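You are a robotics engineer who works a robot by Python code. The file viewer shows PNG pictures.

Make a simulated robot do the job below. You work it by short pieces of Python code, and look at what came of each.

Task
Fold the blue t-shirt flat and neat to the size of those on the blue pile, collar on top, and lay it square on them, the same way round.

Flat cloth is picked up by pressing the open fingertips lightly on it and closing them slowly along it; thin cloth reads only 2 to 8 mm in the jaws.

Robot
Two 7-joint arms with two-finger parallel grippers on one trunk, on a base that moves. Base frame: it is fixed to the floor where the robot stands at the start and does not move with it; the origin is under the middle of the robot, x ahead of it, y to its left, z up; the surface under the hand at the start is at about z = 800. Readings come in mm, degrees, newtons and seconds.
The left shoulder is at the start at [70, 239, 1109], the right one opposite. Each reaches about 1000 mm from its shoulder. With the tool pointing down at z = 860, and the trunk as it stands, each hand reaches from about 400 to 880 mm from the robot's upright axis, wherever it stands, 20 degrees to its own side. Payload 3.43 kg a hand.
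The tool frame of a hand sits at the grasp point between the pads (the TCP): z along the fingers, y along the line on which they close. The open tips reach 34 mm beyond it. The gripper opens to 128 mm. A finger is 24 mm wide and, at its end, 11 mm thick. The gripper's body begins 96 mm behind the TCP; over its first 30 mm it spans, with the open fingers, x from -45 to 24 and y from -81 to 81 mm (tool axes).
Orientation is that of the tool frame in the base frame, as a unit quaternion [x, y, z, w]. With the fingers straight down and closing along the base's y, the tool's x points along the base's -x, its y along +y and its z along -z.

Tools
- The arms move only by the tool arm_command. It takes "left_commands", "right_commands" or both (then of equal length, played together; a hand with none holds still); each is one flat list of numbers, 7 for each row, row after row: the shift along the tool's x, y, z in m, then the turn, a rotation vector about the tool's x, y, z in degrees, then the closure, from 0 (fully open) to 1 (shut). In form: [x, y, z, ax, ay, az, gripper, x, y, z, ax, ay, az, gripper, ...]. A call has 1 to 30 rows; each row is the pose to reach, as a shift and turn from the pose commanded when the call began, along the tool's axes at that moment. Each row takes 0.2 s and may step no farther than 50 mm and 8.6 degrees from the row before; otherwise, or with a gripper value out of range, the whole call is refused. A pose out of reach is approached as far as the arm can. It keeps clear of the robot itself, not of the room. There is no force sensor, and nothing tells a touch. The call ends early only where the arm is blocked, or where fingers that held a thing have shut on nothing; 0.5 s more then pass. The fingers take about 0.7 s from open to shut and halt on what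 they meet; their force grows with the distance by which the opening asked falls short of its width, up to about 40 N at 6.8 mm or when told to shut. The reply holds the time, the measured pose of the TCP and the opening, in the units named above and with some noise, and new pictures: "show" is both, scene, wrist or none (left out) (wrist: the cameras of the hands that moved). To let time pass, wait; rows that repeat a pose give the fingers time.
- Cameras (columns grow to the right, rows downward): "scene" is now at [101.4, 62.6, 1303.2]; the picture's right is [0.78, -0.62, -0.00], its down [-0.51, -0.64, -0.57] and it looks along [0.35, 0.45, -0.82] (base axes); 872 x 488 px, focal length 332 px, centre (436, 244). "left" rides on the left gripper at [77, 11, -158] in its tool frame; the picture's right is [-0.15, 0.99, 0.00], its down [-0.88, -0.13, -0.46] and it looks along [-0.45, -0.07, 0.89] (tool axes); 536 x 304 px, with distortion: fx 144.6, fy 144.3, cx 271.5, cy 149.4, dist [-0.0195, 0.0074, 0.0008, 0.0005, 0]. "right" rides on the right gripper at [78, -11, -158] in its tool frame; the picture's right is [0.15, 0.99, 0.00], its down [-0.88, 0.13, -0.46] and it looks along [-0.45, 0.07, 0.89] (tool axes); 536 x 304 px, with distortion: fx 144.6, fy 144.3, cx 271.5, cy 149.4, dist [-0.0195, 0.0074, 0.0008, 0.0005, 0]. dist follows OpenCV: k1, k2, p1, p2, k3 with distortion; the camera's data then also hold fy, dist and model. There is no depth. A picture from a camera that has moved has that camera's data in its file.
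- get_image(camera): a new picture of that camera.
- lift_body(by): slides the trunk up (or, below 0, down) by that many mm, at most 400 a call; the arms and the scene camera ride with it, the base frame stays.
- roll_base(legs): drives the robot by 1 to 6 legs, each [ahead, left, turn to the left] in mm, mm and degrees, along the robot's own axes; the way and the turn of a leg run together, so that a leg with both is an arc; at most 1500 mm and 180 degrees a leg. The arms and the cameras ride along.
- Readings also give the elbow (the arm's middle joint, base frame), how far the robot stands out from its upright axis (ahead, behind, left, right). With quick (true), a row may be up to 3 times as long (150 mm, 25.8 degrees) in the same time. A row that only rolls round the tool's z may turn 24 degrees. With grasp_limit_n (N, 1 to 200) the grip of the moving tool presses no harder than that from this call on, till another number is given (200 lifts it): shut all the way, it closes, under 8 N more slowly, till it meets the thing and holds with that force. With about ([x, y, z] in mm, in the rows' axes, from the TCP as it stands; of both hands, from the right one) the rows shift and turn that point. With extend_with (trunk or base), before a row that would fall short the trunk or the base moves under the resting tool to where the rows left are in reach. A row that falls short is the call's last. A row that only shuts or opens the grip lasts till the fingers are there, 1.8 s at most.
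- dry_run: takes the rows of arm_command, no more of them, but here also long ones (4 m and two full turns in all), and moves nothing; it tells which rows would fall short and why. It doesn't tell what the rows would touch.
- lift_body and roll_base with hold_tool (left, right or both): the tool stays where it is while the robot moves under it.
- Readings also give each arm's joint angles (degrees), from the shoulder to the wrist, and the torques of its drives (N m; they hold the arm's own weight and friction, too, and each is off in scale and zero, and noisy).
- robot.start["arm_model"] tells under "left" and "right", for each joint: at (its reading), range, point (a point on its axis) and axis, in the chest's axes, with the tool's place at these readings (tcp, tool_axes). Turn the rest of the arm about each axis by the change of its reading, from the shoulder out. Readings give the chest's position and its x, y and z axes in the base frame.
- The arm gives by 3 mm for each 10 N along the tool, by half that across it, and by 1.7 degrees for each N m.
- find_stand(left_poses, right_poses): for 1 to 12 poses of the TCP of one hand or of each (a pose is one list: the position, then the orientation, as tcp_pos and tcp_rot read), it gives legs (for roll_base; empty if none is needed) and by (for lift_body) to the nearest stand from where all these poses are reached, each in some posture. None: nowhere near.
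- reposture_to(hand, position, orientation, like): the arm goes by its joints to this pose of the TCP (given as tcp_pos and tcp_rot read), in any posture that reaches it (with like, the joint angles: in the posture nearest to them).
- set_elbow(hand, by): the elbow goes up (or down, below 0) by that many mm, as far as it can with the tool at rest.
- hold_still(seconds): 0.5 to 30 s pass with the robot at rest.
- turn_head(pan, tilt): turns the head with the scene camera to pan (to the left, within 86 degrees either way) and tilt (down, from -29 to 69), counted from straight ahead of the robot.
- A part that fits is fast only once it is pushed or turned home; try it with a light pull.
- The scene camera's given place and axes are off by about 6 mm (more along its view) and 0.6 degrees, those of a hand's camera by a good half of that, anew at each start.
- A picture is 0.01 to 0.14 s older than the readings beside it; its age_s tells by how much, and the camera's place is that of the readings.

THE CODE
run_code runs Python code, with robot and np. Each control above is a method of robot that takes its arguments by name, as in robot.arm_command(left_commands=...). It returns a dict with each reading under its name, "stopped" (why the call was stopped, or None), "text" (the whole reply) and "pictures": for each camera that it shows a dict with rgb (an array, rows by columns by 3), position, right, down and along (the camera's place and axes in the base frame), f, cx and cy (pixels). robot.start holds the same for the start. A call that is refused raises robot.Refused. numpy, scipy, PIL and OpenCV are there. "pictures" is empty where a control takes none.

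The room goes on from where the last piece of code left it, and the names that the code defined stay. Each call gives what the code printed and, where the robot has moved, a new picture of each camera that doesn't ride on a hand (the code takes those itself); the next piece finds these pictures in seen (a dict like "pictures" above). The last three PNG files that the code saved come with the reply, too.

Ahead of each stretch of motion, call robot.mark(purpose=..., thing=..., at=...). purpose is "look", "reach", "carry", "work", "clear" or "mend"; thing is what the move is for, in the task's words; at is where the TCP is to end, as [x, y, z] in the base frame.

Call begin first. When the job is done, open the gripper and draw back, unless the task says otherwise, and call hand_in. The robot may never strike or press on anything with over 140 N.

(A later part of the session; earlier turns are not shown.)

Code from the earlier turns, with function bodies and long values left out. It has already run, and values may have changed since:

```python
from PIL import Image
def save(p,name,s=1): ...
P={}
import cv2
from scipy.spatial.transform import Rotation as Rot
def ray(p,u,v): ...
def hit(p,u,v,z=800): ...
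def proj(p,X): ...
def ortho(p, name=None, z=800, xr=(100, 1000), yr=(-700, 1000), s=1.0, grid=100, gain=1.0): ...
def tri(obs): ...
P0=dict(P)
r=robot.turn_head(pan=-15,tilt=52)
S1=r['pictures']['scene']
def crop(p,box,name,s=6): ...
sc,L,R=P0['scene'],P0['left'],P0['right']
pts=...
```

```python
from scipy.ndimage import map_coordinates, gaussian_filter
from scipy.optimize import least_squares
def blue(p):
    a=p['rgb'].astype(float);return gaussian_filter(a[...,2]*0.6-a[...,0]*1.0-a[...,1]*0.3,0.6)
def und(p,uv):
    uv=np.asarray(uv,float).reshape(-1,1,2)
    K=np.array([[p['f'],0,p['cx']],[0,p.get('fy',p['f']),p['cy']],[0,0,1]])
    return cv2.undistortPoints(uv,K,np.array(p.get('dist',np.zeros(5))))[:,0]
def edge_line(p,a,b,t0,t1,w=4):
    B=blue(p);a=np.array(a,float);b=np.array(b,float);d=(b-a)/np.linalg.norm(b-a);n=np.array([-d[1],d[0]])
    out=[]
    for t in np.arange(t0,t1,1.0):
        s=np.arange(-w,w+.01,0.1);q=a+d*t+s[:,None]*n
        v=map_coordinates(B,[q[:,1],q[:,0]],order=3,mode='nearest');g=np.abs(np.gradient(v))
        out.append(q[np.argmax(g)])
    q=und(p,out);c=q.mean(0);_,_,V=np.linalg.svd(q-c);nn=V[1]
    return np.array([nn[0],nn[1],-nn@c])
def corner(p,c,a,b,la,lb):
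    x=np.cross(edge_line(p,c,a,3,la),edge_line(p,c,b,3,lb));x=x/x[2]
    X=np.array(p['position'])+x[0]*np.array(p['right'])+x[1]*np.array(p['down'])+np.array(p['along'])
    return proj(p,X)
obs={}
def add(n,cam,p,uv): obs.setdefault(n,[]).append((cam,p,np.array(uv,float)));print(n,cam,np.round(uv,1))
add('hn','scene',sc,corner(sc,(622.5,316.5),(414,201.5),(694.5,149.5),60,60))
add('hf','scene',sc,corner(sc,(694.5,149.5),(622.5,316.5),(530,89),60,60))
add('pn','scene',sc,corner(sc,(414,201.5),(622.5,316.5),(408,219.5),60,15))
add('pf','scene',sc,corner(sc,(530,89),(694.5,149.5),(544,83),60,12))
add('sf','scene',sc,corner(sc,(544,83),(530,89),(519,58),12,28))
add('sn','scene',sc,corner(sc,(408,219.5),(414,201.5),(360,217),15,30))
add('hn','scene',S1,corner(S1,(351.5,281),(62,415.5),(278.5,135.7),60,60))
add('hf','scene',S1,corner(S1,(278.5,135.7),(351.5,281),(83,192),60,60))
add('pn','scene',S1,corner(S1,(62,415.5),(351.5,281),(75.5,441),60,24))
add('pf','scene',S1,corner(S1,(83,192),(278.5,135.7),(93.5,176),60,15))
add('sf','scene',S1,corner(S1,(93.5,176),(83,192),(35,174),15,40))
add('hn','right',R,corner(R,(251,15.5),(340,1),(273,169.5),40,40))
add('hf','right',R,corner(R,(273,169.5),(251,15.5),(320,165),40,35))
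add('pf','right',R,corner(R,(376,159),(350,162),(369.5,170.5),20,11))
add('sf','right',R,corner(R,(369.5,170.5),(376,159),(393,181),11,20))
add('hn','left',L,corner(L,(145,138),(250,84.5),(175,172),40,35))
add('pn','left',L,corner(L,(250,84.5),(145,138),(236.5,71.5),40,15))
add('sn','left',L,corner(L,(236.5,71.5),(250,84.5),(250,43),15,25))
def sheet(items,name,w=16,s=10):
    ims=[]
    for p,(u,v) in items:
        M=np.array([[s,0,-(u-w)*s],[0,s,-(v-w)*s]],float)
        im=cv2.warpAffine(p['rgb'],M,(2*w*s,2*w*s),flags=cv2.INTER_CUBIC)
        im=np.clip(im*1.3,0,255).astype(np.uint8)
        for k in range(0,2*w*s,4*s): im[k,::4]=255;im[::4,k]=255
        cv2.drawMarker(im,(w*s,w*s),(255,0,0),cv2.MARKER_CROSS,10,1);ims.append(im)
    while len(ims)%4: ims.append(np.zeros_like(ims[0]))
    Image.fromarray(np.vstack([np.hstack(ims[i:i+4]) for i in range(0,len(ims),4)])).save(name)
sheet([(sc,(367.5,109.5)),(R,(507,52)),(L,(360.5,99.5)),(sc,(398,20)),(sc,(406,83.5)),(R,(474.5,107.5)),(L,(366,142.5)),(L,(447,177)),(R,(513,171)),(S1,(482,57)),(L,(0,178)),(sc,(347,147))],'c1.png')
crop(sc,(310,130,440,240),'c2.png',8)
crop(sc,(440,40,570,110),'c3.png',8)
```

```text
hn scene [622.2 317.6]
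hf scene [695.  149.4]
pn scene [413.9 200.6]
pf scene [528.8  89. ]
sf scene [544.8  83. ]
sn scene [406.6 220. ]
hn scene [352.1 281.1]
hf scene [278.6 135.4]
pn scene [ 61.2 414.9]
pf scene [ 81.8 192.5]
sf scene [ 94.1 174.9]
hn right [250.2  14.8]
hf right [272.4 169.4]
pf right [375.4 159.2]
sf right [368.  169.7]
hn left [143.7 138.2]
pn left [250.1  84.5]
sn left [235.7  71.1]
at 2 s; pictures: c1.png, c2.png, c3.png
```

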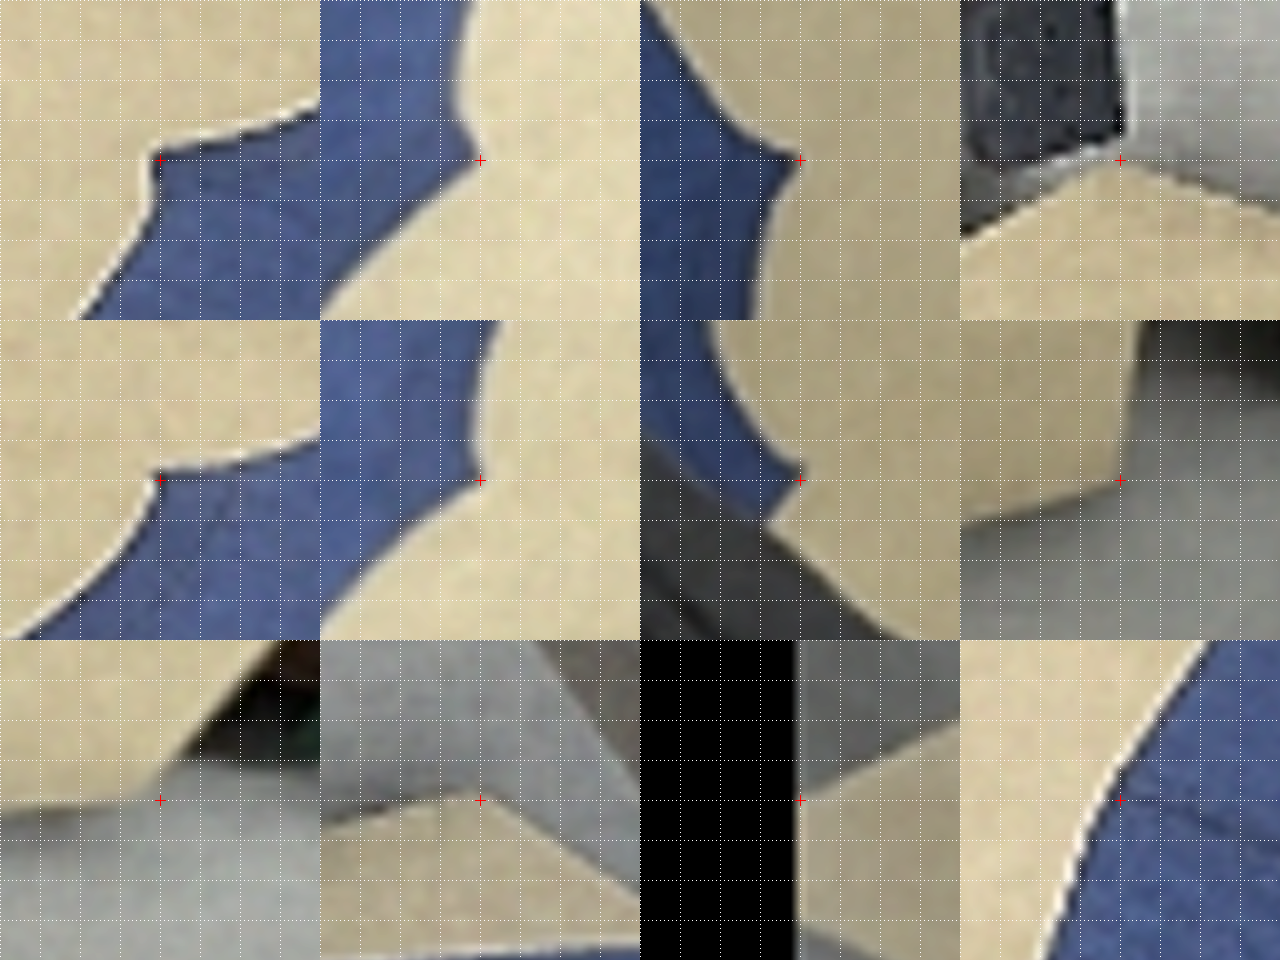

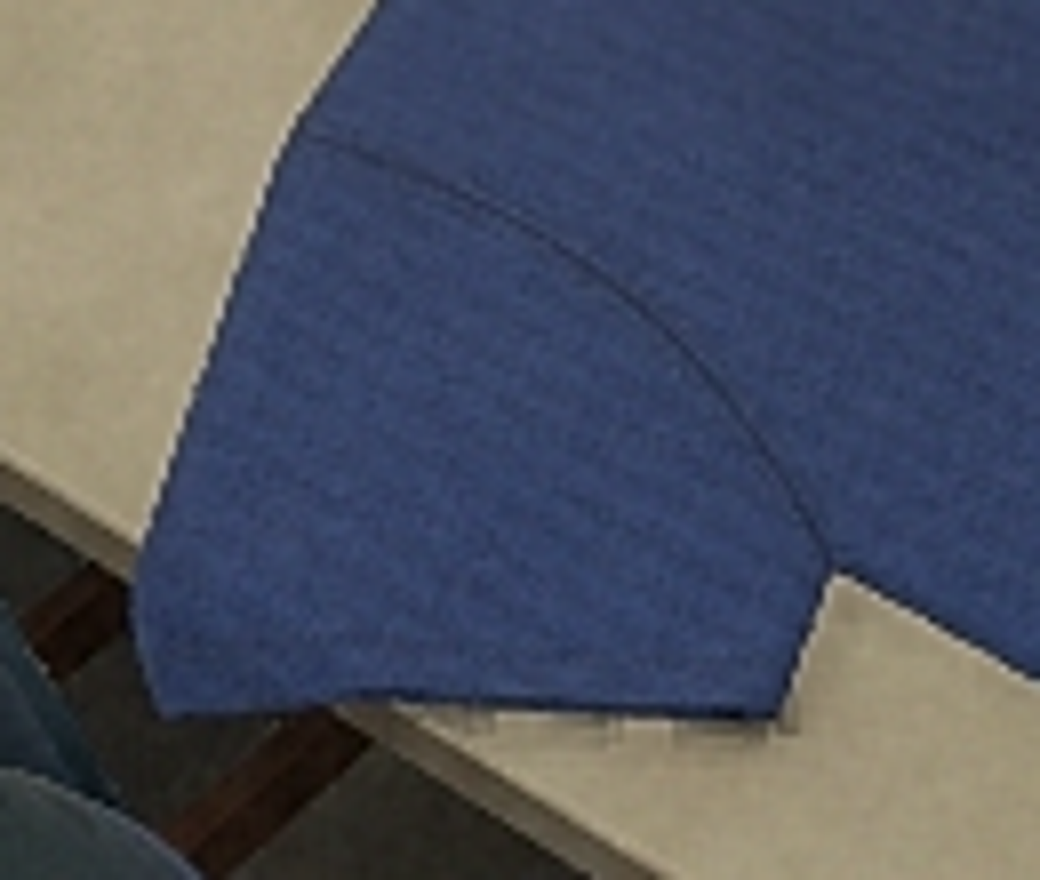

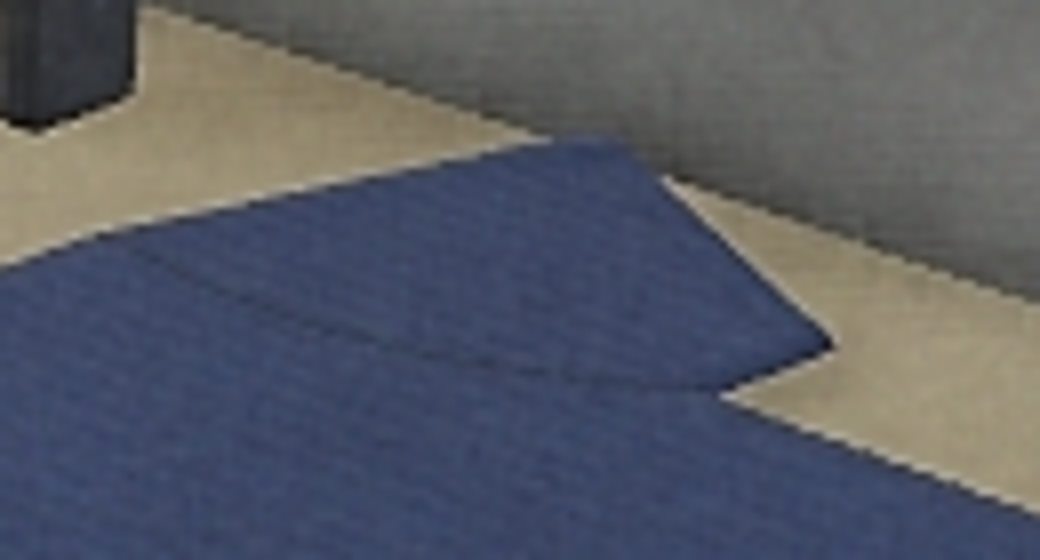

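```python
add('cn','scene',sc,(366.7,108.3));add('cn','right',R,(507.3,52));add('cn','left',L,(360.8,98.8))
add('cf','scene',sc,(405.3,82.5));add('cf','right',R,(474.8,107.7));add('cf','left',L,(366.8,141.2))
add('tc','scene',sc,(398,19.8));add('tc','left',L,(447,177.3));add('tc','right',R,(510.8,171))
# pile print features
add('r1','scene',S1,(380+570/8-.5,50+353/8-.5));add('r1','right',R,(65+688/8-.5,85+618/8-.5))
add('r2','scene',S1,(380+615/8-.5,50+496/8-.5));add('r2','right',R,(65+668/8-.5,85+452/8-.5))
add('r3','scene',S1,(380+830/8-.5,50+385/8-.5));add('r3','right',R,(65+488/8-.5,85+520/8-.5))
add('r4','scene',S1,(380+845/8-.5,50+416/8-.5));add('r4','right',R,(65+477/8-.5,85+473/8-.5))
cams=['scene','left','right']
def corr(p,c):
    q=dict(p);A=np.stack([p['right'],p['down'],p['along']],1)
    A2=A@Rot.from_rotvec(np.radians(c[3:])).as_matrix()
    q['position']=np.array(p['position'])+A@c[:3];q['right'],q['down'],q['along']=A2.T
    return q
def bundle(obs,planar,extra=None):
    names=list(obs);x0=[np.zeros(18),[802.]]
    for n in names: x0.append(tri([(p,*uv) for c,p,uv in obs[n]])[0])
    x0=np.concatenate(x0)
    def f(x):
        C={c:x[6*i:6*i+6] for i,c in enumerate(cams)};r=[]
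        r+=list(C['scene']/[4,4,6,.4,.4,.4])+list(C['left']/[2,2,3,.25,.25,.25])+list(C['right']/[2,2,3,.25,.25,.25])
        for i,n in enumerate(names):
            X=x[19+3*i:22+3*i]
            for c,p,uv in obs[n]: r+=list((proj(corr(p,C[c]),X)-uv)/0.5)
            if n in planar: r.append((X[2]-x[18]-planar[n])/1.5)
        if extra: r+=extra(C,x[18])
        return np.array(r)
    s=least_squares(f,x0,loss='soft_l1');x=s.x
    return {c:x[6*i:6*i+6] for i,c in enumerate(cams)},x[18],{n:x[19+3*i:22+3*i] for i,n in enumerate(names)},s
planar={n:2 for n in ['hn','hf','pn','pf','sf','cn','cf']};planar['tc']=0
CAL,ZT,X,s=bundle(obs,planar)
print({k:v.round(2) for k,v in CAL.items()},ZT,s.cost)
th=np.arctan2(*(X['hf']-X['hn'])[1::-1]);print(np.degrees(th))
TH=np.radians(15.3);U=np.array([np.cos(TH),np.sin(TH),0]);V=np.array([-np.sin(TH),np.cos(TH),0]);Z=np.array([0,0,1.])
def uv_(x): return np.array([x@U,x@V,x[2]])
for n in X: print(n,X[n].round(1),uv_(X[n]).round(1))
Rc=corr(R,CAL['right']);Lc=corr(L,CAL['left']);S1c=corr(S1,CAL['scene']);scc=corr(sc,CAL['scene'])
for n,p,a in [('wall R',Rc,(100,185)),('wall R',Rc,(10,238)),('wall R',Rc,(525,167)),('wall L',Lc,(500,165)),('wall L',Lc,(530,159))]: print(n,uv_(hit(p,*a,z=0)).round())
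for n,p,a in [('far edge',S1c,(482,56.3)),('far edge',S1c,(200,128.5)),('near',S1c,(550,235)),('near',S1c,(200,421))]: print(n,uv_(hit(p,*a,z=ZT)).round())
save(R,'right.png',3)
```

```text
cn scene [366.7 108.3]
cn right [507.3  52. ]
cn left [360.8  98.8]
cf scene [405.3  82.5]
cf right [474.8 107.7]
cf left [366.8 141.2]
tc scene [398.   19.8]
tc left [447.  177.3]
tc right [510.8 171. ]
r1 scene [450.8  93.6]
r1 right [150.5 161.8]
r2 scene [456.4 111.5]
r2 right [148. 141.]
r3 scene [483.2  97.6]
r3 right [125.5 149.5]
r4 scene [485.1 101.5]
r4 right [124.1 143.6]
{'scene': array([ 4.69,  4.88,  5.75, -0.05,  0.14, -0.06]), 'left': array([ 0.55,  0.53,  0.99, -0.03,  0.01,  0.12]), 'right': array([ 0.51, -0.24, -6.31,  0.02,  0.  , -0.16])} 803.9546164322977 6.999098979720908
15.451392316591521
hn [458.   37.  805.9] [451.5 -85.1 805.9]
hf [933.3 168.4 806.3] [944.7 -83.8 806.3]
pn [347.8 436.3 805.3] [450.6 329.1 805.3]
pf [824.2 566.9 805.9] [944.5 329.3 805.9]
sf [878.8 560.  806.6] [995.4 308.3 806.6]
sn [308.  404.4 805.7] [403.8 308.8 805.7]
cn [437.6 759.8 806.1] [622.5 617.4 806.1]
cf [584.6 798.6 805.6] [774.6 616.1 805.6]
tc [ 795.2 1140.6  803.9] [1068.   890.4  803.9]
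r1 [ 929.1 -279.3  857.8] [ 822.5 -514.6  857.8]
r2 [ 844.6 -268.6  857.4] [ 743.8 -481.9  857.4]
r3 [ 890.  -354.9  857.3] [ 764.8 -577.2  857.3]
r4 [ 865.8 -350.4  859.9] [ 742.6 -566.5  859.9]
wall R [ 1486. -2180.     0.]
wall R [ 2222. -4000.     0.]
wall R [1785. 2516.   -0.]
wall L [2167. 2227.    0.]
wall L [2186. 2454.   -0.]
far edge [1065. -793.  804.]
far edge [1079.   83.  804.]
near [ 358. -454.  804.]
near [350. 171. 804.]
at 2 s; pictures: right.png
```

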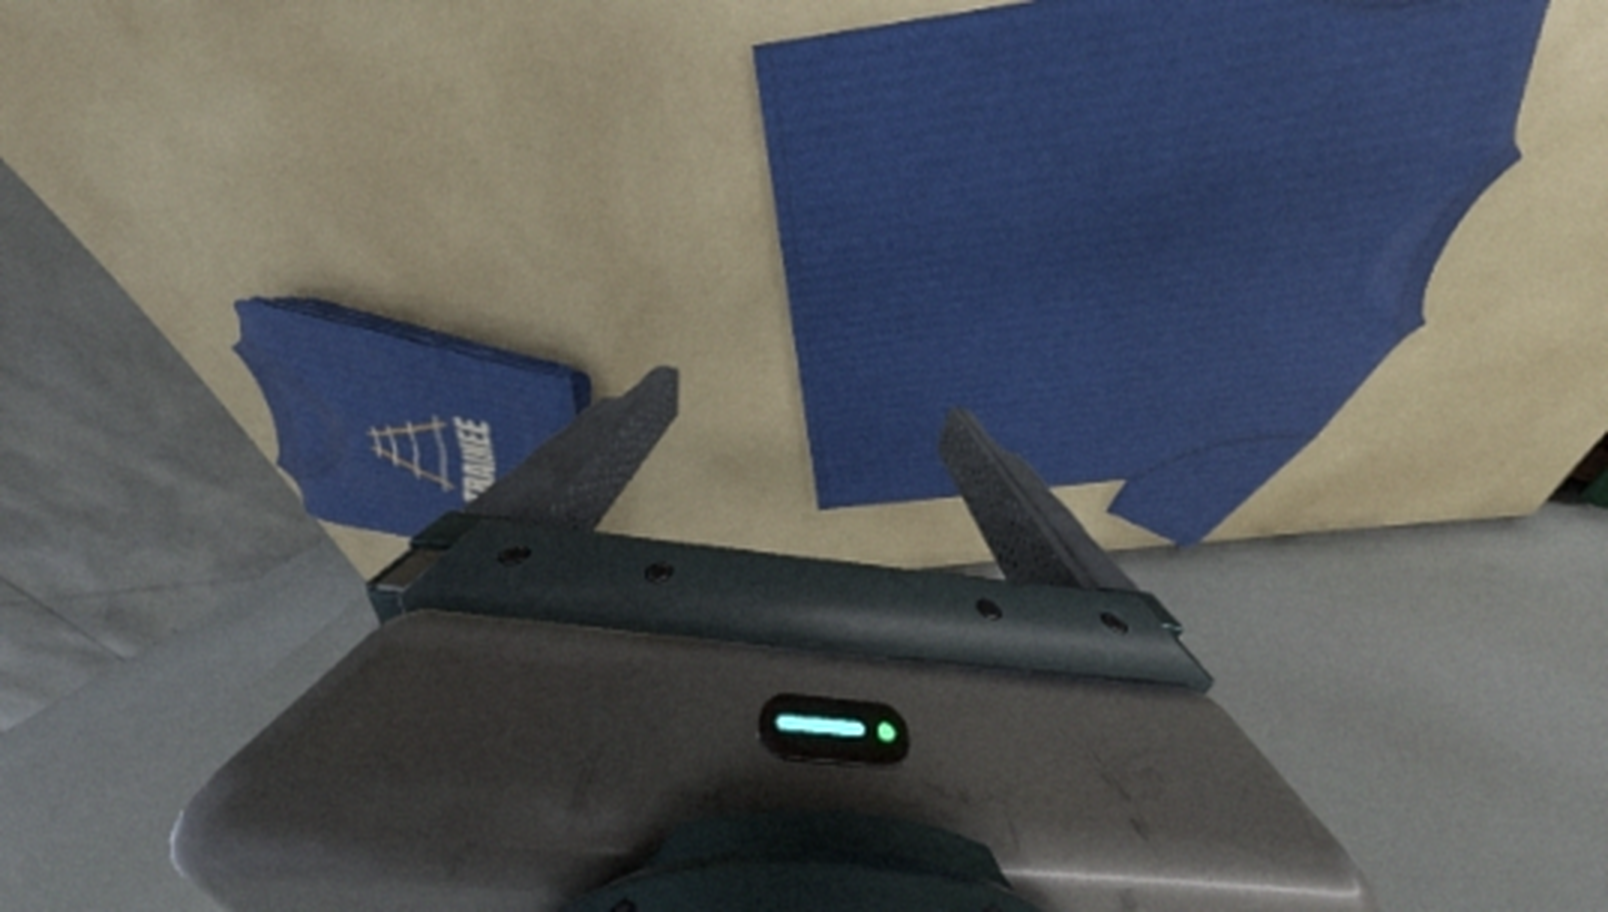

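```python
def W(u,v,z): return U*u+V*v+Z*z
def orthoT(p,name=None,z=804,ur=(300,1150),vr=(-850,750),s=1.0,grid=50,gain=1.2,lab=100):
    us=np.arange(ur[1],ur[0],-1/s);vs=np.arange(vr[1],vr[0],-1/s)
    Vv,Uu=np.meshgrid(vs,us)
    uv=proj(p,Uu[...,None]*U+Vv[...,None]*V+z*Z).astype(np.float32)
    im=cv2.remap(p['rgb'],uv[...,0],uv[...,1],cv2.INTER_CUBIC)
    im=np.clip(im*float(gain),0,255).astype(np.uint8)
    if grid:
        ov=im.copy()
        gu=range(int(np.ceil(ur[0]/grid)*grid),int(ur[1])+1,grid);gv=range(int(np.ceil(vr[0]/grid)*grid),int(vr[1])+1,grid)
        for x in gu: r=int(round((ur[1]-x)*s));cv2.line(ov,(0,r),(im.shape[1],r),(255,255,255),1)
        for y in gv: c=int(round((vr[1]-y)*s));cv2.line(ov,(c,0),(c,im.shape[0]),(255,255,255),1)
        im=cv2.addWeighted(im,0.82,ov,0.18,0)
        for x in gu:
            if x%lab==0: cv2.putText(im,str(x),(2,int(round((ur[1]-x)*s))-2),0,0.45,(255,255,0),1)
        for y in gv:
            if y%lab==0: cv2.putText(im,str(y),(int(round((vr[1]-y)*s))+2,12),0,0.45,(255,255,0),1)
    if name: Image.fromarray(im).save(name)
    return im
a=orthoT(S1c,z=858,ur=(520,1020),vr=(-780,-250),s=1.6,lab=50);b=orthoT(Rc,z=858,ur=(520,1020),vr=(-780,-250),s=1.6,lab=50)
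Image.fromarray(np.hstack([a,b])).save('o1.png')
orthoT(Rc,'o2.png',z=0,ur=(0,2500),vr=(-4000,3000),s=0.25,grid=200,lab=200)
a=orthoT(scc,z=805,ur=(280,1130),vr=(-150,700));b=orthoT(Lc,z=805,ur=(280,1130),vr=(-150,700))
Image.fromarray(np.hstack([a,b])).save('o3.png')
```

```text
at 2 s; pictures: o1.png, o2.png, o3.png
```

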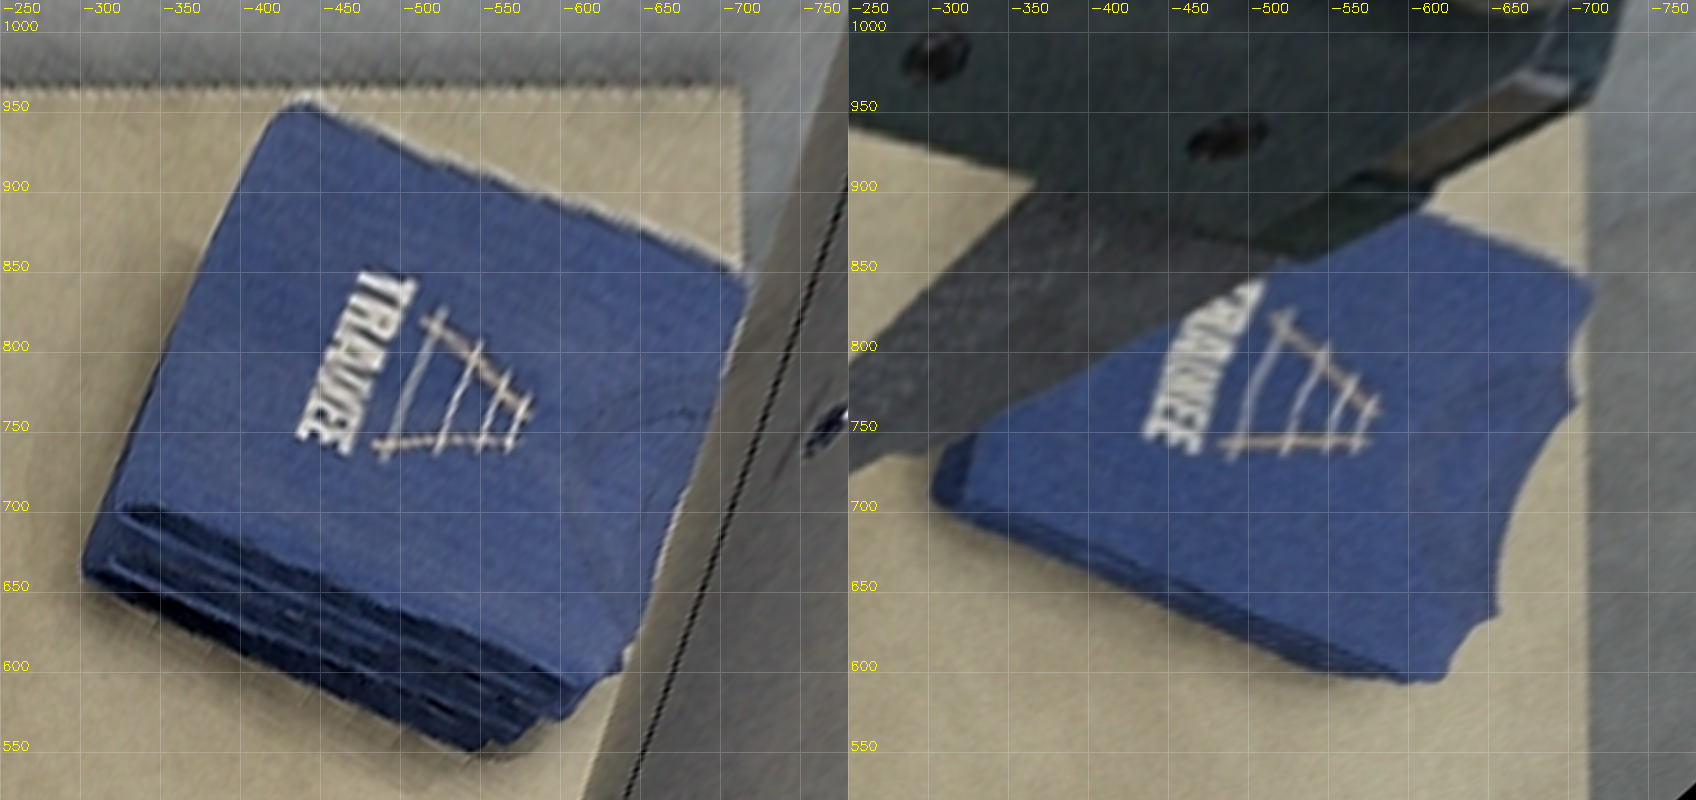

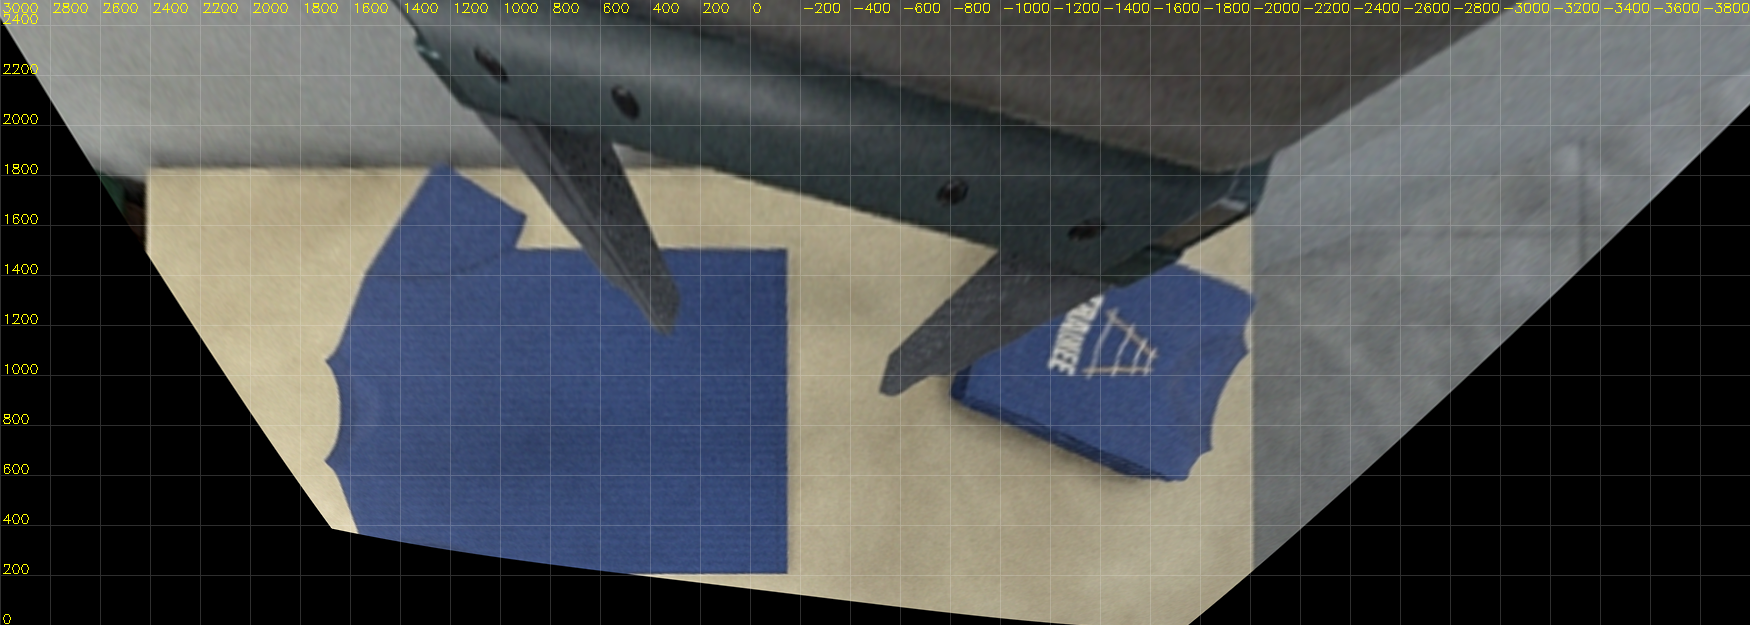

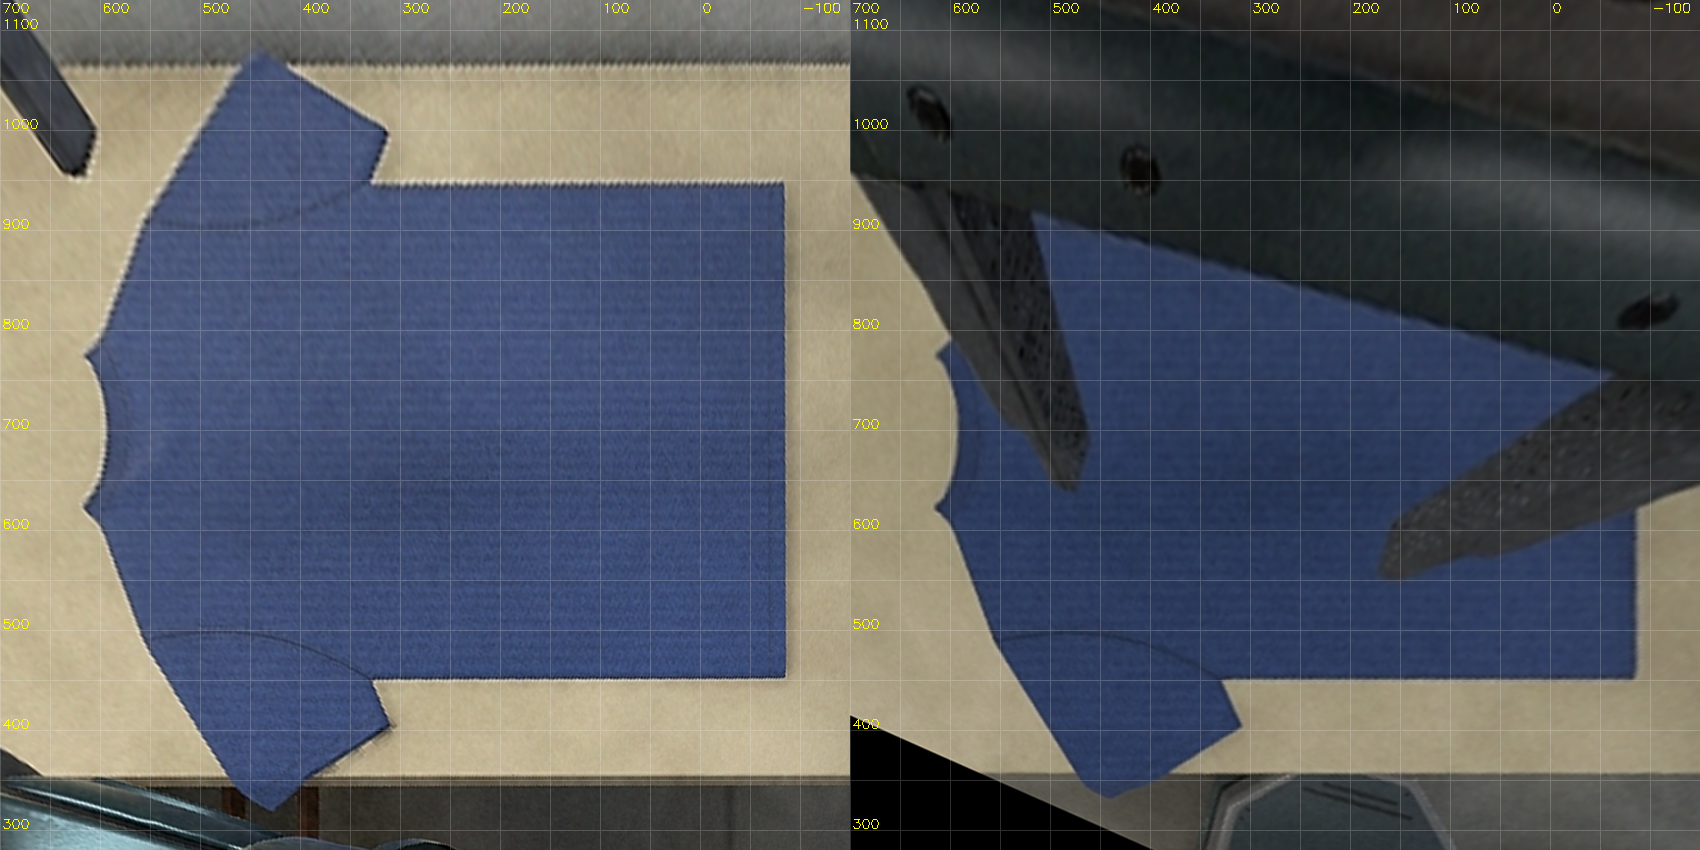

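```python
def cropg(p,box,name,s=6,g=1.0,off=0):
    im=Image.fromarray(p['rgb']).crop(box);im=im.resize((im.width*s,im.height*s),Image.BICUBIC)
    a=np.clip((np.array(im).astype(float)-off)*g,0,255).astype(np.uint8)
    if name: Image.fromarray(a).save(name)
    return a
cropg(L,(0,160,140,304),'c1.png',6,3,50)
cropg(R,(0,150,140,304),'c2.png',6,3,50)
cropg(L,(420,100,536,230),'c3.png',7,2,0)
```

```text
at 2 s; pictures: c1.png, c2.png, c3.png
```

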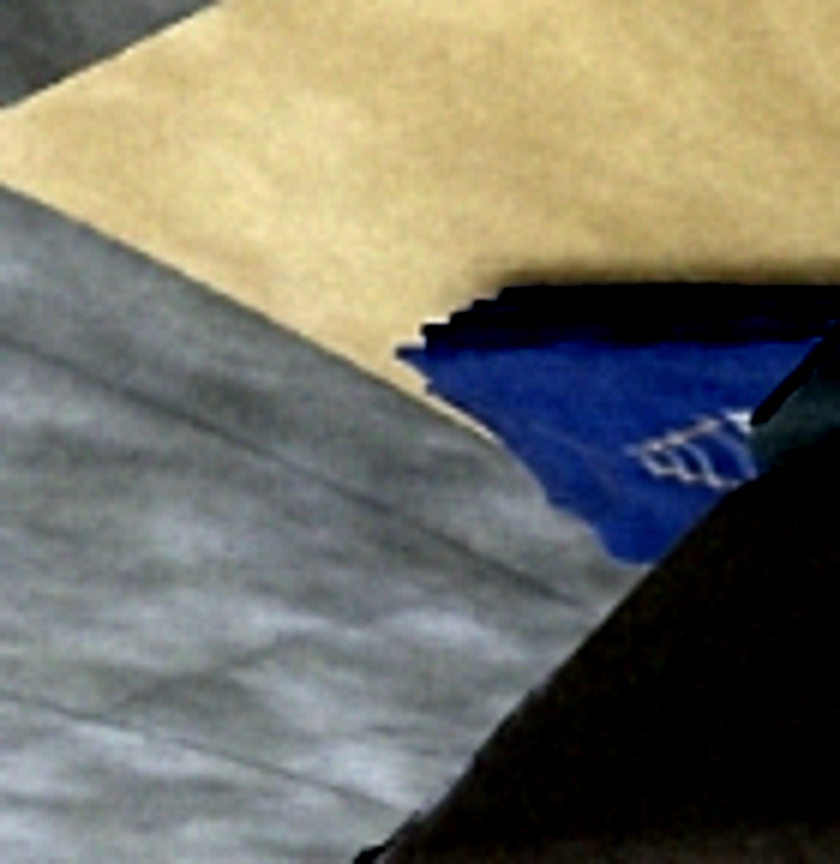

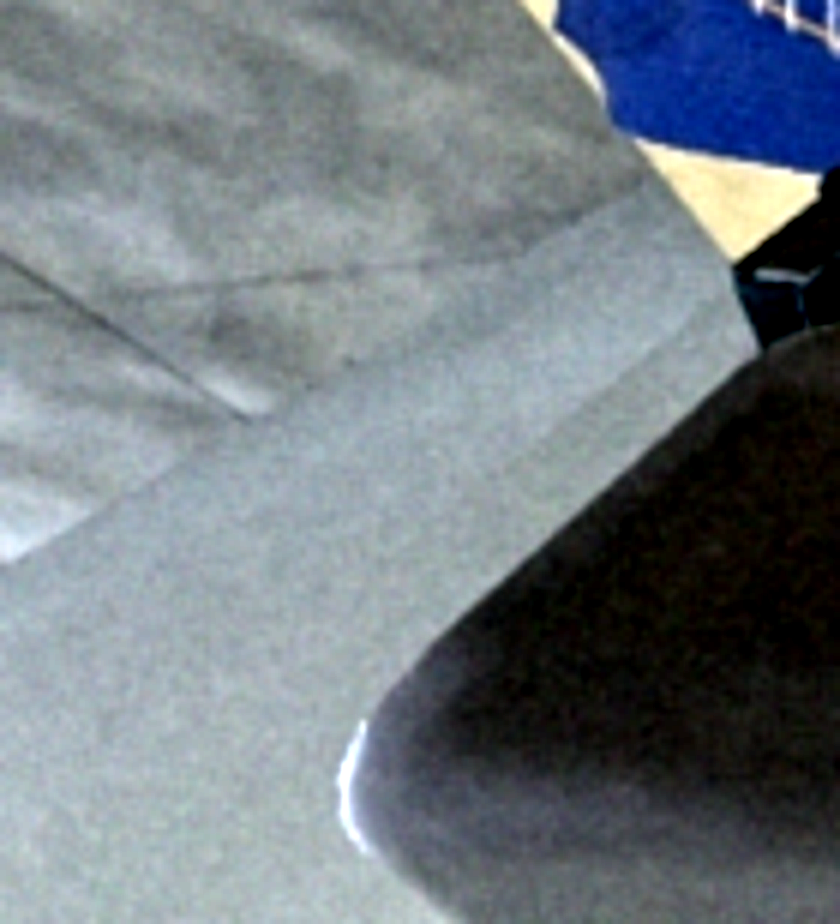

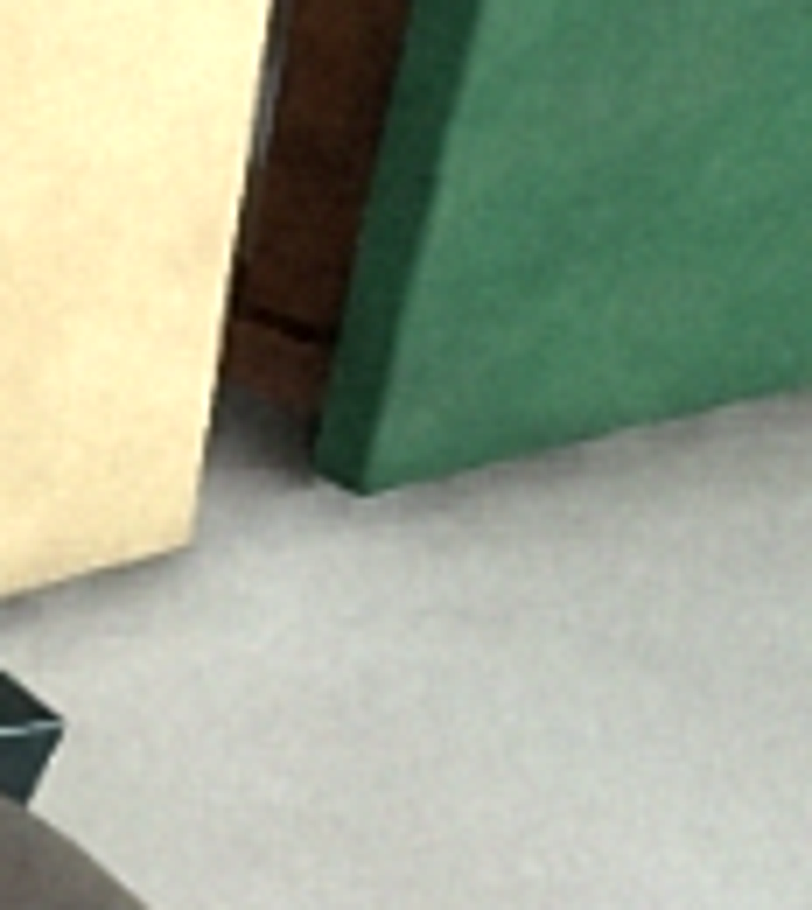

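```python
AM=robot.start['arm_model']
def fk(side,q,full=False):
    m=AM[side];T=np.eye(4);pts=[];axs=[]
    for i in range(7):
        p=np.array(m['point'][i]);a=np.array(m['axis'][i]);a=a/np.linalg.norm(a)
        pts.append(T[:3,:3]@p+T[:3,3]);axs.append(T[:3,:3]@a)
        Rm=Rot.from_rotvec(a*np.radians(q[i]-m['at'][i])).as_matrix()
        A=np.eye(4);A[:3,:3]=Rm;A[:3,3]=p-Rm@p;T=T@A
    pos=T[:3,:3]@np.array(m['tcp'])+T[:3,3];Rm=T[:3,:3]@np.array(m['tool_axes']).T
    return (pos,Rm,np.array(pts),np.array(axs)) if full else (pos,Rm)
def chest(stand):
    u0,v0,hd,lift=stand
    return W(u0,v0,1108.4+lift)+Rot.from_euler('z',hd,degrees=True).apply([3,0,0]),Rot.from_euler('z',hd,degrees=True).as_matrix()
def ik(side,pos,Rm,stand,q0,wq=0.02):
    c,A=chest(stand);p=A.T@(pos-c);Rr=A.T@Rm;rg=np.array(AM[side]['range'])
    q0=np.clip(q0,rg[:,0]+3.1,rg[:,1]-3.1)
    def f(q):
        a,b=fk(side,q)
        return np.concatenate([a-p,Rot.from_matrix(b@Rr.T).as_rotvec()*300,(q-q0)*wq])
    s=least_squares(f,q0,bounds=(rg[:,0]+3,rg[:,1]-3))
    return s.x,np.linalg.norm(s.fun[:6])
def tool(yaw,lean=0,leandir=0):
    # yaw: degrees from the default (camera to -U); lean: body leans toward direction leandir (table frame, deg from U)
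    R0=Rot.from_euler('z',np.degrees(TH)+yaw,degrees=True)*Rot.from_quat([0,1,0,0])
    d=np.cos(np.radians(leandir))*U+np.sin(np.radians(leandir))*V
    return (Rot.from_rotvec(np.cross(Z,d)*np.radians(lean))*R0).as_matrix()
def tcp_of(tip,Rm): return tip-34*Rm[:,2]
qL=np.array(robot.start['left_joint angles']);qR=np.array(robot.start['right_joint angles'])
for s_ in ['left','right']:
    p,Rm,pts,ax=fk(s_,AM[s_]['at'],True);print(np.linalg.norm(pts[3]-pts[1]),np.linalg.norm(pts[5]-pts[3]),np.linalg.norm(p-pts[5]))
def test(side,seq,stand,q):
    for (u,v,z,yaw,lean,ld) in seq:
        Rm=tool(yaw,lean,ld);q,e=ik(side,tcp_of(W(u,v,z),Rm),Rm,stand,q)
        c,A=chest(stand);el=uv_(A@fk(side,q,True)[2][3]+c)
        print(side,(u,v,z,yaw,lean),q.round(),round(e,1),'elbow',el.round())
    return q
for stand in [(3,3,0,0),(60,170,5,0)]:
    print(stand)
    for yl in (-90,90):
        test('left',[(450,400,1000,yl/2,0,0),(400,415,805,yl,0,0),(560,415,940,yl,15,0),(720,415,815,yl,30,0)],stand,qL)
    for yr in (90,-90):
        test('right',[(550,-65,1000,yr/2,0,0),(475,-65,805,yr,0,0),(560,-65,880,yr,15,0),(640,-65,815,yr,30,0)],stand,qR)
```

```text
429.57781600078005 338.22202766821687 236.00315675854847
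429.65750313476434 338.1273872374138 236.0079871529775
(3, 3, 0, 0)
left (450, 400, 1000, -45.0, 0) [ 28. 116. -18. 128. 115. -86.  -3.] 0.0 elbow [ 181.  604. 1280.]
left (400, 415, 805, -90, 0) [ 25. 114. -52. 139.  86. -58. -40.] 0.0 elbow [ 194.  612. 1257.]
left (560, 415, 940, -90, 15) [-20. 126.  -0. 100. 129. -78. -68.] 0.0 elbow [ 336.  517. 1334.]
left (720, 415, 815, -90, 30) [-63. 144.   1.  59. 157. -80. -94.] 45.9 elbow [ 510.  370. 1240.]
left (450, 400, 1000, 45.0, 0) [ 18. 131. -22. 128. 123. -68.  77.] 0.0 elbow [ 165.  547. 1377.]
left (400, 415, 805, 90, 0) [ 16. 117. -47. 140.  87. -52. 141.] 0.0 elbow [ 208.  597. 1286.]
left (560, 415, 940, 90, 15) [-20. 126.  -1. 100. 129. -77. 112.] 0.0 elbow [ 337.  515. 1337.]
left (720, 415, 815, 90, 30) [-63. 144.   1.  59. 157. -80.  86.] 45.9 elbow [ 510.  370. 1240.]
right (550, -65, 1000, 45.0, 0) [ 111.    5.  -94.   89.  -68.   89. -158.] 0.0 elbow [ 390. -363. 1264.]
right (475, -65, 805, 90, 0) [ 110.    2. -118.  117.  -90.   58. -169.] 49.7 elbow [ 402. -345. 1243.]
right (560, -65, 880, 90, 15) [  80.    2.  -71.   99.  -88.  112. -169.] 141.2 elbow [ 420. -347. 1047.]
right (640, -65, 815, 90, 30) [  75.   -0.  -70.   84.  -88.  112. -169.] 225.3 elbow [ 416. -328. 1008.]
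right (550, -65, 1000, -45.0, 0) [ 123.    3. -109.   89.  -56.   76.  -75.] 0.0 elbow [ 362. -339. 1331.]
right (475, -65, 805, -90, 0) [ 119.   -3. -129.  109.  -67.   46.  -13.] 0.0 elbow [ 388. -304. 1298.]
right (560, -65, 880, -90, 15) [ 110.   -4. -118.   74.  -48.   79.  -41.] 0.0 elbow [ 410. -301. 1244.]
right (640, -65, 815, -90, 30) [ 85. -20. -90.  19. -80. 111. -64.] 22.6 elbow [ 429. -181. 1077.]
(60, 170, 5, 0)
left (450, 400, 1000, -45.0, 0) [-12. 131.  27. 141. 126. -66.  23.] 4.9 elbow [ 313.  683. 1390.]
left (400, 415, 805, -90, 0) [-40. 144.   5. 141.  99. -31. -16.] 74.7 elbow [ 459.  591. 1357.]
left (560, 415, 940, -90, 15) [-34. 138.  23. 116. 134. -68. -45.] 0.0 elbow [ 423.  624. 1367.]
left (720, 415, 815, -90, 30) [-63. 144.  31.  79. 140. -77. -64.] 51.9 elbow [ 537.  566. 1248.]
left (450, 400, 1000, 45.0, 0) [ -5. 144.  13. 141. 133. -53. 100.] 5.0 elbow [ 277.  620. 1457.]
left (400, 415, 805, 90, 0) [-40. 144.   5. 141.  99. -31. 164.] 74.8 elbow [ 459.  591. 1357.]
left (560, 415, 940, 90, 15) [-34. 138.  23. 116. 134. -68. 135.] 0.0 elbow [ 423.  624. 1367.]
left (720, 415, 815, 90, 30) [-63. 144.  31.  79. 140. -77. 116.] 51.9 elbow [ 537.  566. 1248.]
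right (550, -65, 1000, 45.0, 0) [ 113.   35.  -96.  111.  -69.   91. -160.] 0.0 elbow [ 380. -357. 1253.]
right (475, -65, 805, 90, 0) [ 125.   19. -144.  136. -100.   41. -169.] 40.3 elbow [ 409. -260. 1325.]
right (560, -65, 880, 90, 15) [ 130.   13. -144.  130.  -91.   38. -169.] 160.2 elbow [ 401. -222. 1362.]
right (640, -65, 815, 90, 30) [  75.   22.  -72.  102.  -81.  112. -169.] 214.2 elbow [ 452. -283. 1015.]
right (550, -65, 1000, -45.0, 0) [ 126.   32. -113.  111.  -62.   78.  -76.] 0.0 elbow [ 356. -337. 1322.]
right (475, -65, 805, -90, 0) [ 110.   35. -121.  130.  -89.   65.  -10.] 0.0 elbow [ 392. -361. 1217.]
right (560, -65, 880, -90, 15) [ 108.   28. -111.  100.  -64.   84.  -36.] 0.0 elbow [ 423. -322. 1217.]
right (640, -65, 815, -90, 30) [  95.   13. -112.   61.  -59.   99.  -56.] 0.0 elbow [ 489. -225. 1132.]
at 2 s; pictures: none, as the robot has not moved
```

```python
from scipy.spatial.transform import Slerp
from scipy.interpolate import PchipInterpolator, CubicSpline
CMD={}
LAST=robot.start
def sync(r,sides=('left','right')):
    for s in sides:
        g=CMD[s][2] if s in CMD else 0.0
        CMD[s]=(np.array(r[s+'_tcp_pos']),Rot.from_quat(r[s+'_tcp_rot']).as_matrix(),g)
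sync(robot.get_image(camera='scene') if 'left_tcp_pos' in r else robot.start)
print({s:(uv_(CMD[s][0]),CMD[s][2]) for s in CMD})
def G(mm): return float(np.clip(1-mm/128,0,1))
def pose(u,v,z,yaw,lean=0,ld=0,gap=0):
    Rm=tool(yaw,lean,ld);return (tcp_of(W(u,v,z),Rm),Rm,G(gap))
def rows(side,poses):
    p0,R0,_=CMD[side];out=[]
    for p,Rm,g in poses:
        out+=list(R0.T@(p-p0)/1000)+list(np.degrees(Rot.from_matrix(R0.T@Rm).as_rotvec()))+[g]
    return [float(x) for x in out]
def dry(left=None,right=None):
    kw={}
    if left: kw['left_commands']=rows('left',left)
    if right: kw['right_commands']=rows('right',right)
    r=robot.dry_run(**kw);print(r['text']);return r
def tip(r,s):
    Rm=Rot.from_quat(r[s+'_tcp_rot']).as_matrix();return uv_(np.array(r[s+'_tcp_pos'])+34*Rm[:,2])
def rep(r):
    if r['stopped']: print('STOPPED',r['stopped'])
    for s in ('left','right'):
        print(s,'tip',tip(r,s).round(1),'err',uv_(np.array(r[s+'_tcp_pos'])-CMD[s][0]).round(1),'gap',r[s+'_finger_gap'],'q',np.round(r[s+'_joint angles']),'tq',r[s+'_joint torques'],'el',uv_(np.array(r[s+'_elbow'])).round())
def go(left=None,right=None,show=None,quiet=False,**kw):
    global LAST
    if left: kw['left_commands']=rows('left',left)
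    if right: kw['right_commands']=rows('right',right)
    if show: kw['show']=show
    r=robot.arm_command(**kw);LAST=r
    if left: CMD['left']=left[-1]
    if right: CMD['right']=right[-1]
    if r['stopped']: print(r['text'])
    if not quiet: rep(r)
    return r
def ease(n):
    t=np.arange(1,n+1)/n;return 0.5*t+0.5*(0.5-0.5*np.cos(np.pi*t))
def path(keys,n,ts=None):
    # smooth path through key poses (first = start)
    P_=np.array([k[0] for k in keys]);Rs=Rot.from_matrix([k[1] for k in keys]);g=[k[2] for k in keys]
    if ts is None:
        d=np.maximum(np.linalg.norm(np.diff(P_,axis=0),axis=1)/50,np.degrees((Rs[:-1].inv()*Rs[1:]).magnitude())/8.6)+1e-3
        ts=np.concatenate([[0],np.cumsum(d)])/d.sum()
    t=np.clip(ease(n),0,ts[-1]);pp=PchipInterpolator(ts,np.array([uv_(p) for p in P_]))(t);rr=Slerp(ts,Rs)(t).as_matrix()
    return [(W(*pp[i]),rr[i],float(np.interp(t[i],ts,g))) for i in range(n)]
for yl in (-90,90):
    print('left',yl);dry(left=[pose(400,420,900,yl/2,gap=45),pose(395,420,805,yl,gap=45),pose(560,420,940,yl,10,0),pose(725,420,815,yl,20,0)])
dry(right=[pose(475,-63,900,-90,gap=45),pose(475,-63,805,-90,gap=45),pose(560,-63,880,-90,10,0),pose(645,-63,815,-90,20,0)])
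st=(3,3,0,0)
for q0,yl in [([120,70,-110,125,110,-70,-20],-90),([120,70,-110,125,-80,70,-20],90)]:
    test('left',[(395,420,900,yl,0,0),(395,420,805,yl,0,0),(560,420,940,yl,15,0),(725,420,815,yl,25,0)],st,np.array(q0,float))
```

```text
Traceback (most recent call last):
  File "code9", line 10, in <module>
    sync(robot.get_image(camera='scene') if 'left_tcp_pos' in r else robot.start)
    ~~~~^^^^^^^^^^^^^^^^^^^^^^^^^^^^^^^^^^^^^^^^^^^^^^^^^^^^^^^^^^^^^^^^^^^^^^^^^
  File "code9", line 9, in sync
    CMD[s]=(np.array(r[s+'_tcp_pos']),Rot.from_quat(r[s+'_tcp_rot']).as_matrix(),g)
                     ~^^^^^^^^^^^^^^
KeyError: 'left_tcp_pos'
at 2 s; pictures: none, as the robot has not moved
```

```python
print(r.keys()); sync(r)
print({s:(uv_(CMD[s][0]),CMD[s][2]) for s in CMD})
def G(mm): return float(np.clip(1-mm/128,0,1))
def pose(u,v,z,yaw,lean=0,ld=0,gap=0):
    Rm=tool(yaw,lean,ld);return (tcp_of(W(u,v,z),Rm),Rm,G(gap))
def rows(side,poses):
    p0,R0,_=CMD[side];out=[]
    for p,Rm,g in poses:
        out+=list(R0.T@(p-p0)/1000)+list(np.degrees(Rot.from_matrix(R0.T@Rm).as_rotvec()))+[g]
    return [float(x) for x in out]
def dry(left=None,right=None):
    kw={}
    if left: kw['left_commands']=rows('left',left)
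    if right: kw['right_commands']=rows('right',right)
    r=robot.dry_run(**kw);print(r['text']);return r
def tip(r,s):
    Rm=Rot.from_quat(r[s+'_tcp_rot']).as_matrix();return uv_(np.array(r[s+'_tcp_pos'])+34*Rm[:,2])
def rep(r):
    if r['stopped']: print('STOPPED',r['stopped'])
    for s in ('left','right'):
        print(s,'tip',tip(r,s).round(1),'err',uv_(np.array(r[s+'_tcp_pos'])-CMD[s][0]).round(1),'gap',r[s+'_finger_gap'],'q',np.round(r[s+'_joint angles']),'tq',r[s+'_joint torques'],'el',uv_(np.array(r[s+'_elbow'])).round())
def go(left=None,right=None,show=None,quiet=False,**kw):
    global LAST
    if left: kw['left_commands']=rows('left',left)
    if right: kw['right_commands']=rows('right',right)
    if show: kw['show']=show
    r=robot.arm_command(**kw);LAST=r
    if left: CMD['left']=left[-1]
    if right: CMD['right']=right[-1]
    if r['stopped']: print(r['text'])
    if not quiet: rep(r)
    return r
def ease(n):
    t=np.arange(1,n+1)/n;return 0.5*t+0.5*(0.5-0.5*np.cos(np.pi*t))
def path(keys,n,ts=None):
    # smooth path through key poses (first = start)
    P_=np.array([k[0] for k in keys]);Rs=Rot.from_matrix([k[1] for k in keys]);g=[k[2] for k in keys]
    if ts is None:
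        d=np.maximum(np.linalg.norm(np.diff(P_,axis=0),axis=1)/50,np.degrees((Rs[:-1].inv()*Rs[1:]).magnitude())/8.6)+1e-3
        ts=np.concatenate([[0],np.cumsum(d)])/d.sum()
    t=np.clip(ease(n),0,ts[-1]);pp=PchipInterpolator(ts,np.array([uv_(p) for p in P_]))(t);rr=Slerp(ts,Rs)(t).as_matrix()
    return [(W(*pp[i]),rr[i],float(np.interp(t[i],ts,g))) for i in range(n)]
for yl in (-90,90):
    print('left',yl);dry(left=[pose(400,420,900,yl/2,gap=45),pose(395,420,805,yl,gap=45),pose(560,420,940,yl,10,0),pose(725,420,815,yl,20,0)])
dry(right=[pose(475,-63,900,-90,gap=45),pose(475,-63,805,-90,gap=45),pose(560,-63,880,-90,10,0),pose(645,-63,815,-90,20,0)])
st=(3,3,0,0)
for q0,yl in [([120,70,-110,125,110,-70,-20],-90),([120,70,-110,125,-80,70,-20],90)]:
    test('left',[(395,420,900,yl,0,0),(395,420,805,yl,0,0),(560,420,940,yl,15,0),(725,420,815,yl,25,0)],st,np.array(q0,float))
```

```text
dict_keys(['stopped', 'text', 'clock', 'left_tcp_pos', 'left_tcp_rot', 'left_finger_gap', 'left_joint angles', 'left_joint torques', 'left_elbow', 'right_tcp_pos', 'right_tcp_rot', 'right_finger_gap', 'right_joint angles', 'right_joint torques', 'right_elbow', 'trunk travel left (down, up)', 'robot x, y, heading', 'stands out', 'chest position', 'chest axes', 'head pan, tilt', 'pictures'])
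{'left': (array([ 526.49344593,  363.5580028 , 1104.4       ]), 0.0), 'right': (array([ 681.39421559,  -57.43729594, 1135.        ]), 0.0)}
left -90
every row is in reach
left 90
every row is in reach
every row is in reach
left (395, 420, 900, -90, 0) [ 116.  107.  -97.  139.   99. -107.  -41.] 0.0 elbow [ 160.  639. 1064.]
left (395, 420, 805, -90, 0) [ 111.  110. -112.  140.   84.  -94.  -44.] 0.0 elbow [ 138.  639. 1057.]
left (560, 420, 940, -90, 15) [ 116.   79. -107.  100.  105. -110.  -52.] 0.0 elbow [ 340.  587. 1150.]
left (725, 420, 815, -90, 25) [  92.   49. -108.   42.  106. -105.  -83.] 0.0 elbow [ 505.  427. 1111.]
left (395, 420, 900, 90, 0) [116. 107. -97. 139. -81. 107. -41.] 0.0 elbow [ 160.  639. 1064.]
left (395, 420, 805, 90, 0) [ 111.  110. -112.  140.  -96.   94.  -44.] 0.0 elbow [ 138.  639. 1057.]
left (560, 420, 940, 90, 15) [ 116.   79. -107.  100.  -74.  110.  -52.] 0.0 elbow [ 340.  587. 1150.]
left (725, 420, 815, 90, 25) [  92.   49. -108.   42.  -74.  105.  -83.] 0.0 elbow [ 505.  427. 1111.]
at 2 s; pictures: scene
```

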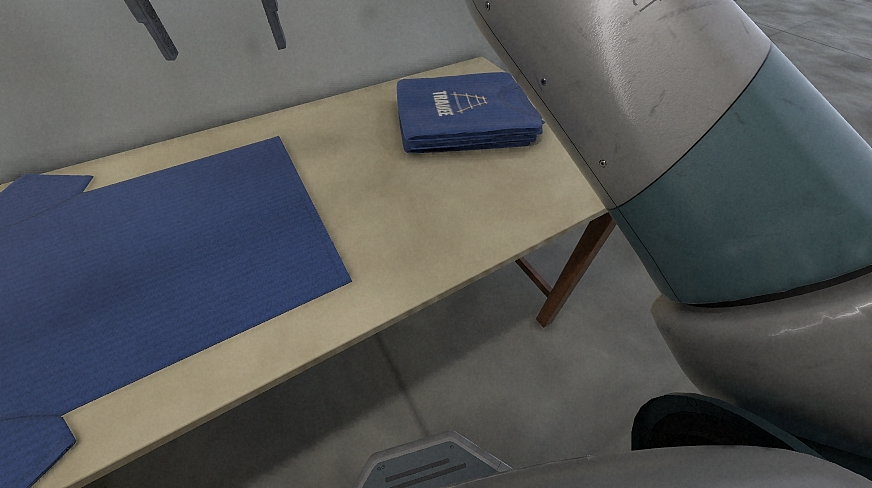

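```python
robot.mark(purpose='look',thing='blue t-shirt',at=[672.7,124.4,1134.7])
r=robot.turn_head(pan=30,tilt=55);S2=r['pictures']['scene'];sync(r)
kl=[CMD['left'],pose(420,410,940,-70,gap=55),pose(391,420,840,-90,gap=42)]
kr=[CMD['right'],pose(510,-62,950,-70,gap=55),pose(477,-62,840,-90,gap=38)]
pl=path(kl,16);pr=path(kr,16)
dry(left=pl,right=pr)
robot.mark(purpose='reach',thing='near sleeve and near hem corner of the blue t-shirt',at=list(kl[-1][0]))
r=go(pl,pr,show='both')
A1=r['pictures']
save(A1['left'],'left.png',2);save(A1['right'],'right.png',2)
```

```text
every row is in reach
left tip [390.5 420.1 840.9] err [-0.5  0.1  0.9] gap 42.1 q [ 46. 114. -59. 141.  92. -70. -43.] tq [3.08, 15.68, 5.01, -1.16, 0.09, 0.11, -0.15] el [ 145.  626. 1226.]
right tip [477.  -62.1 839.9] err [-0.3 -0.1 -0.1] gap 37.0 q [ 120.   -0. -124.  109.  -66.   52.  -14.] tq [18.34, 5.39, 10.46, -3.21, 0.48, 0.04, 0.08] el [ 378. -321. 1309.]
at 8 s; pictures: scene, left.png, right.png
```

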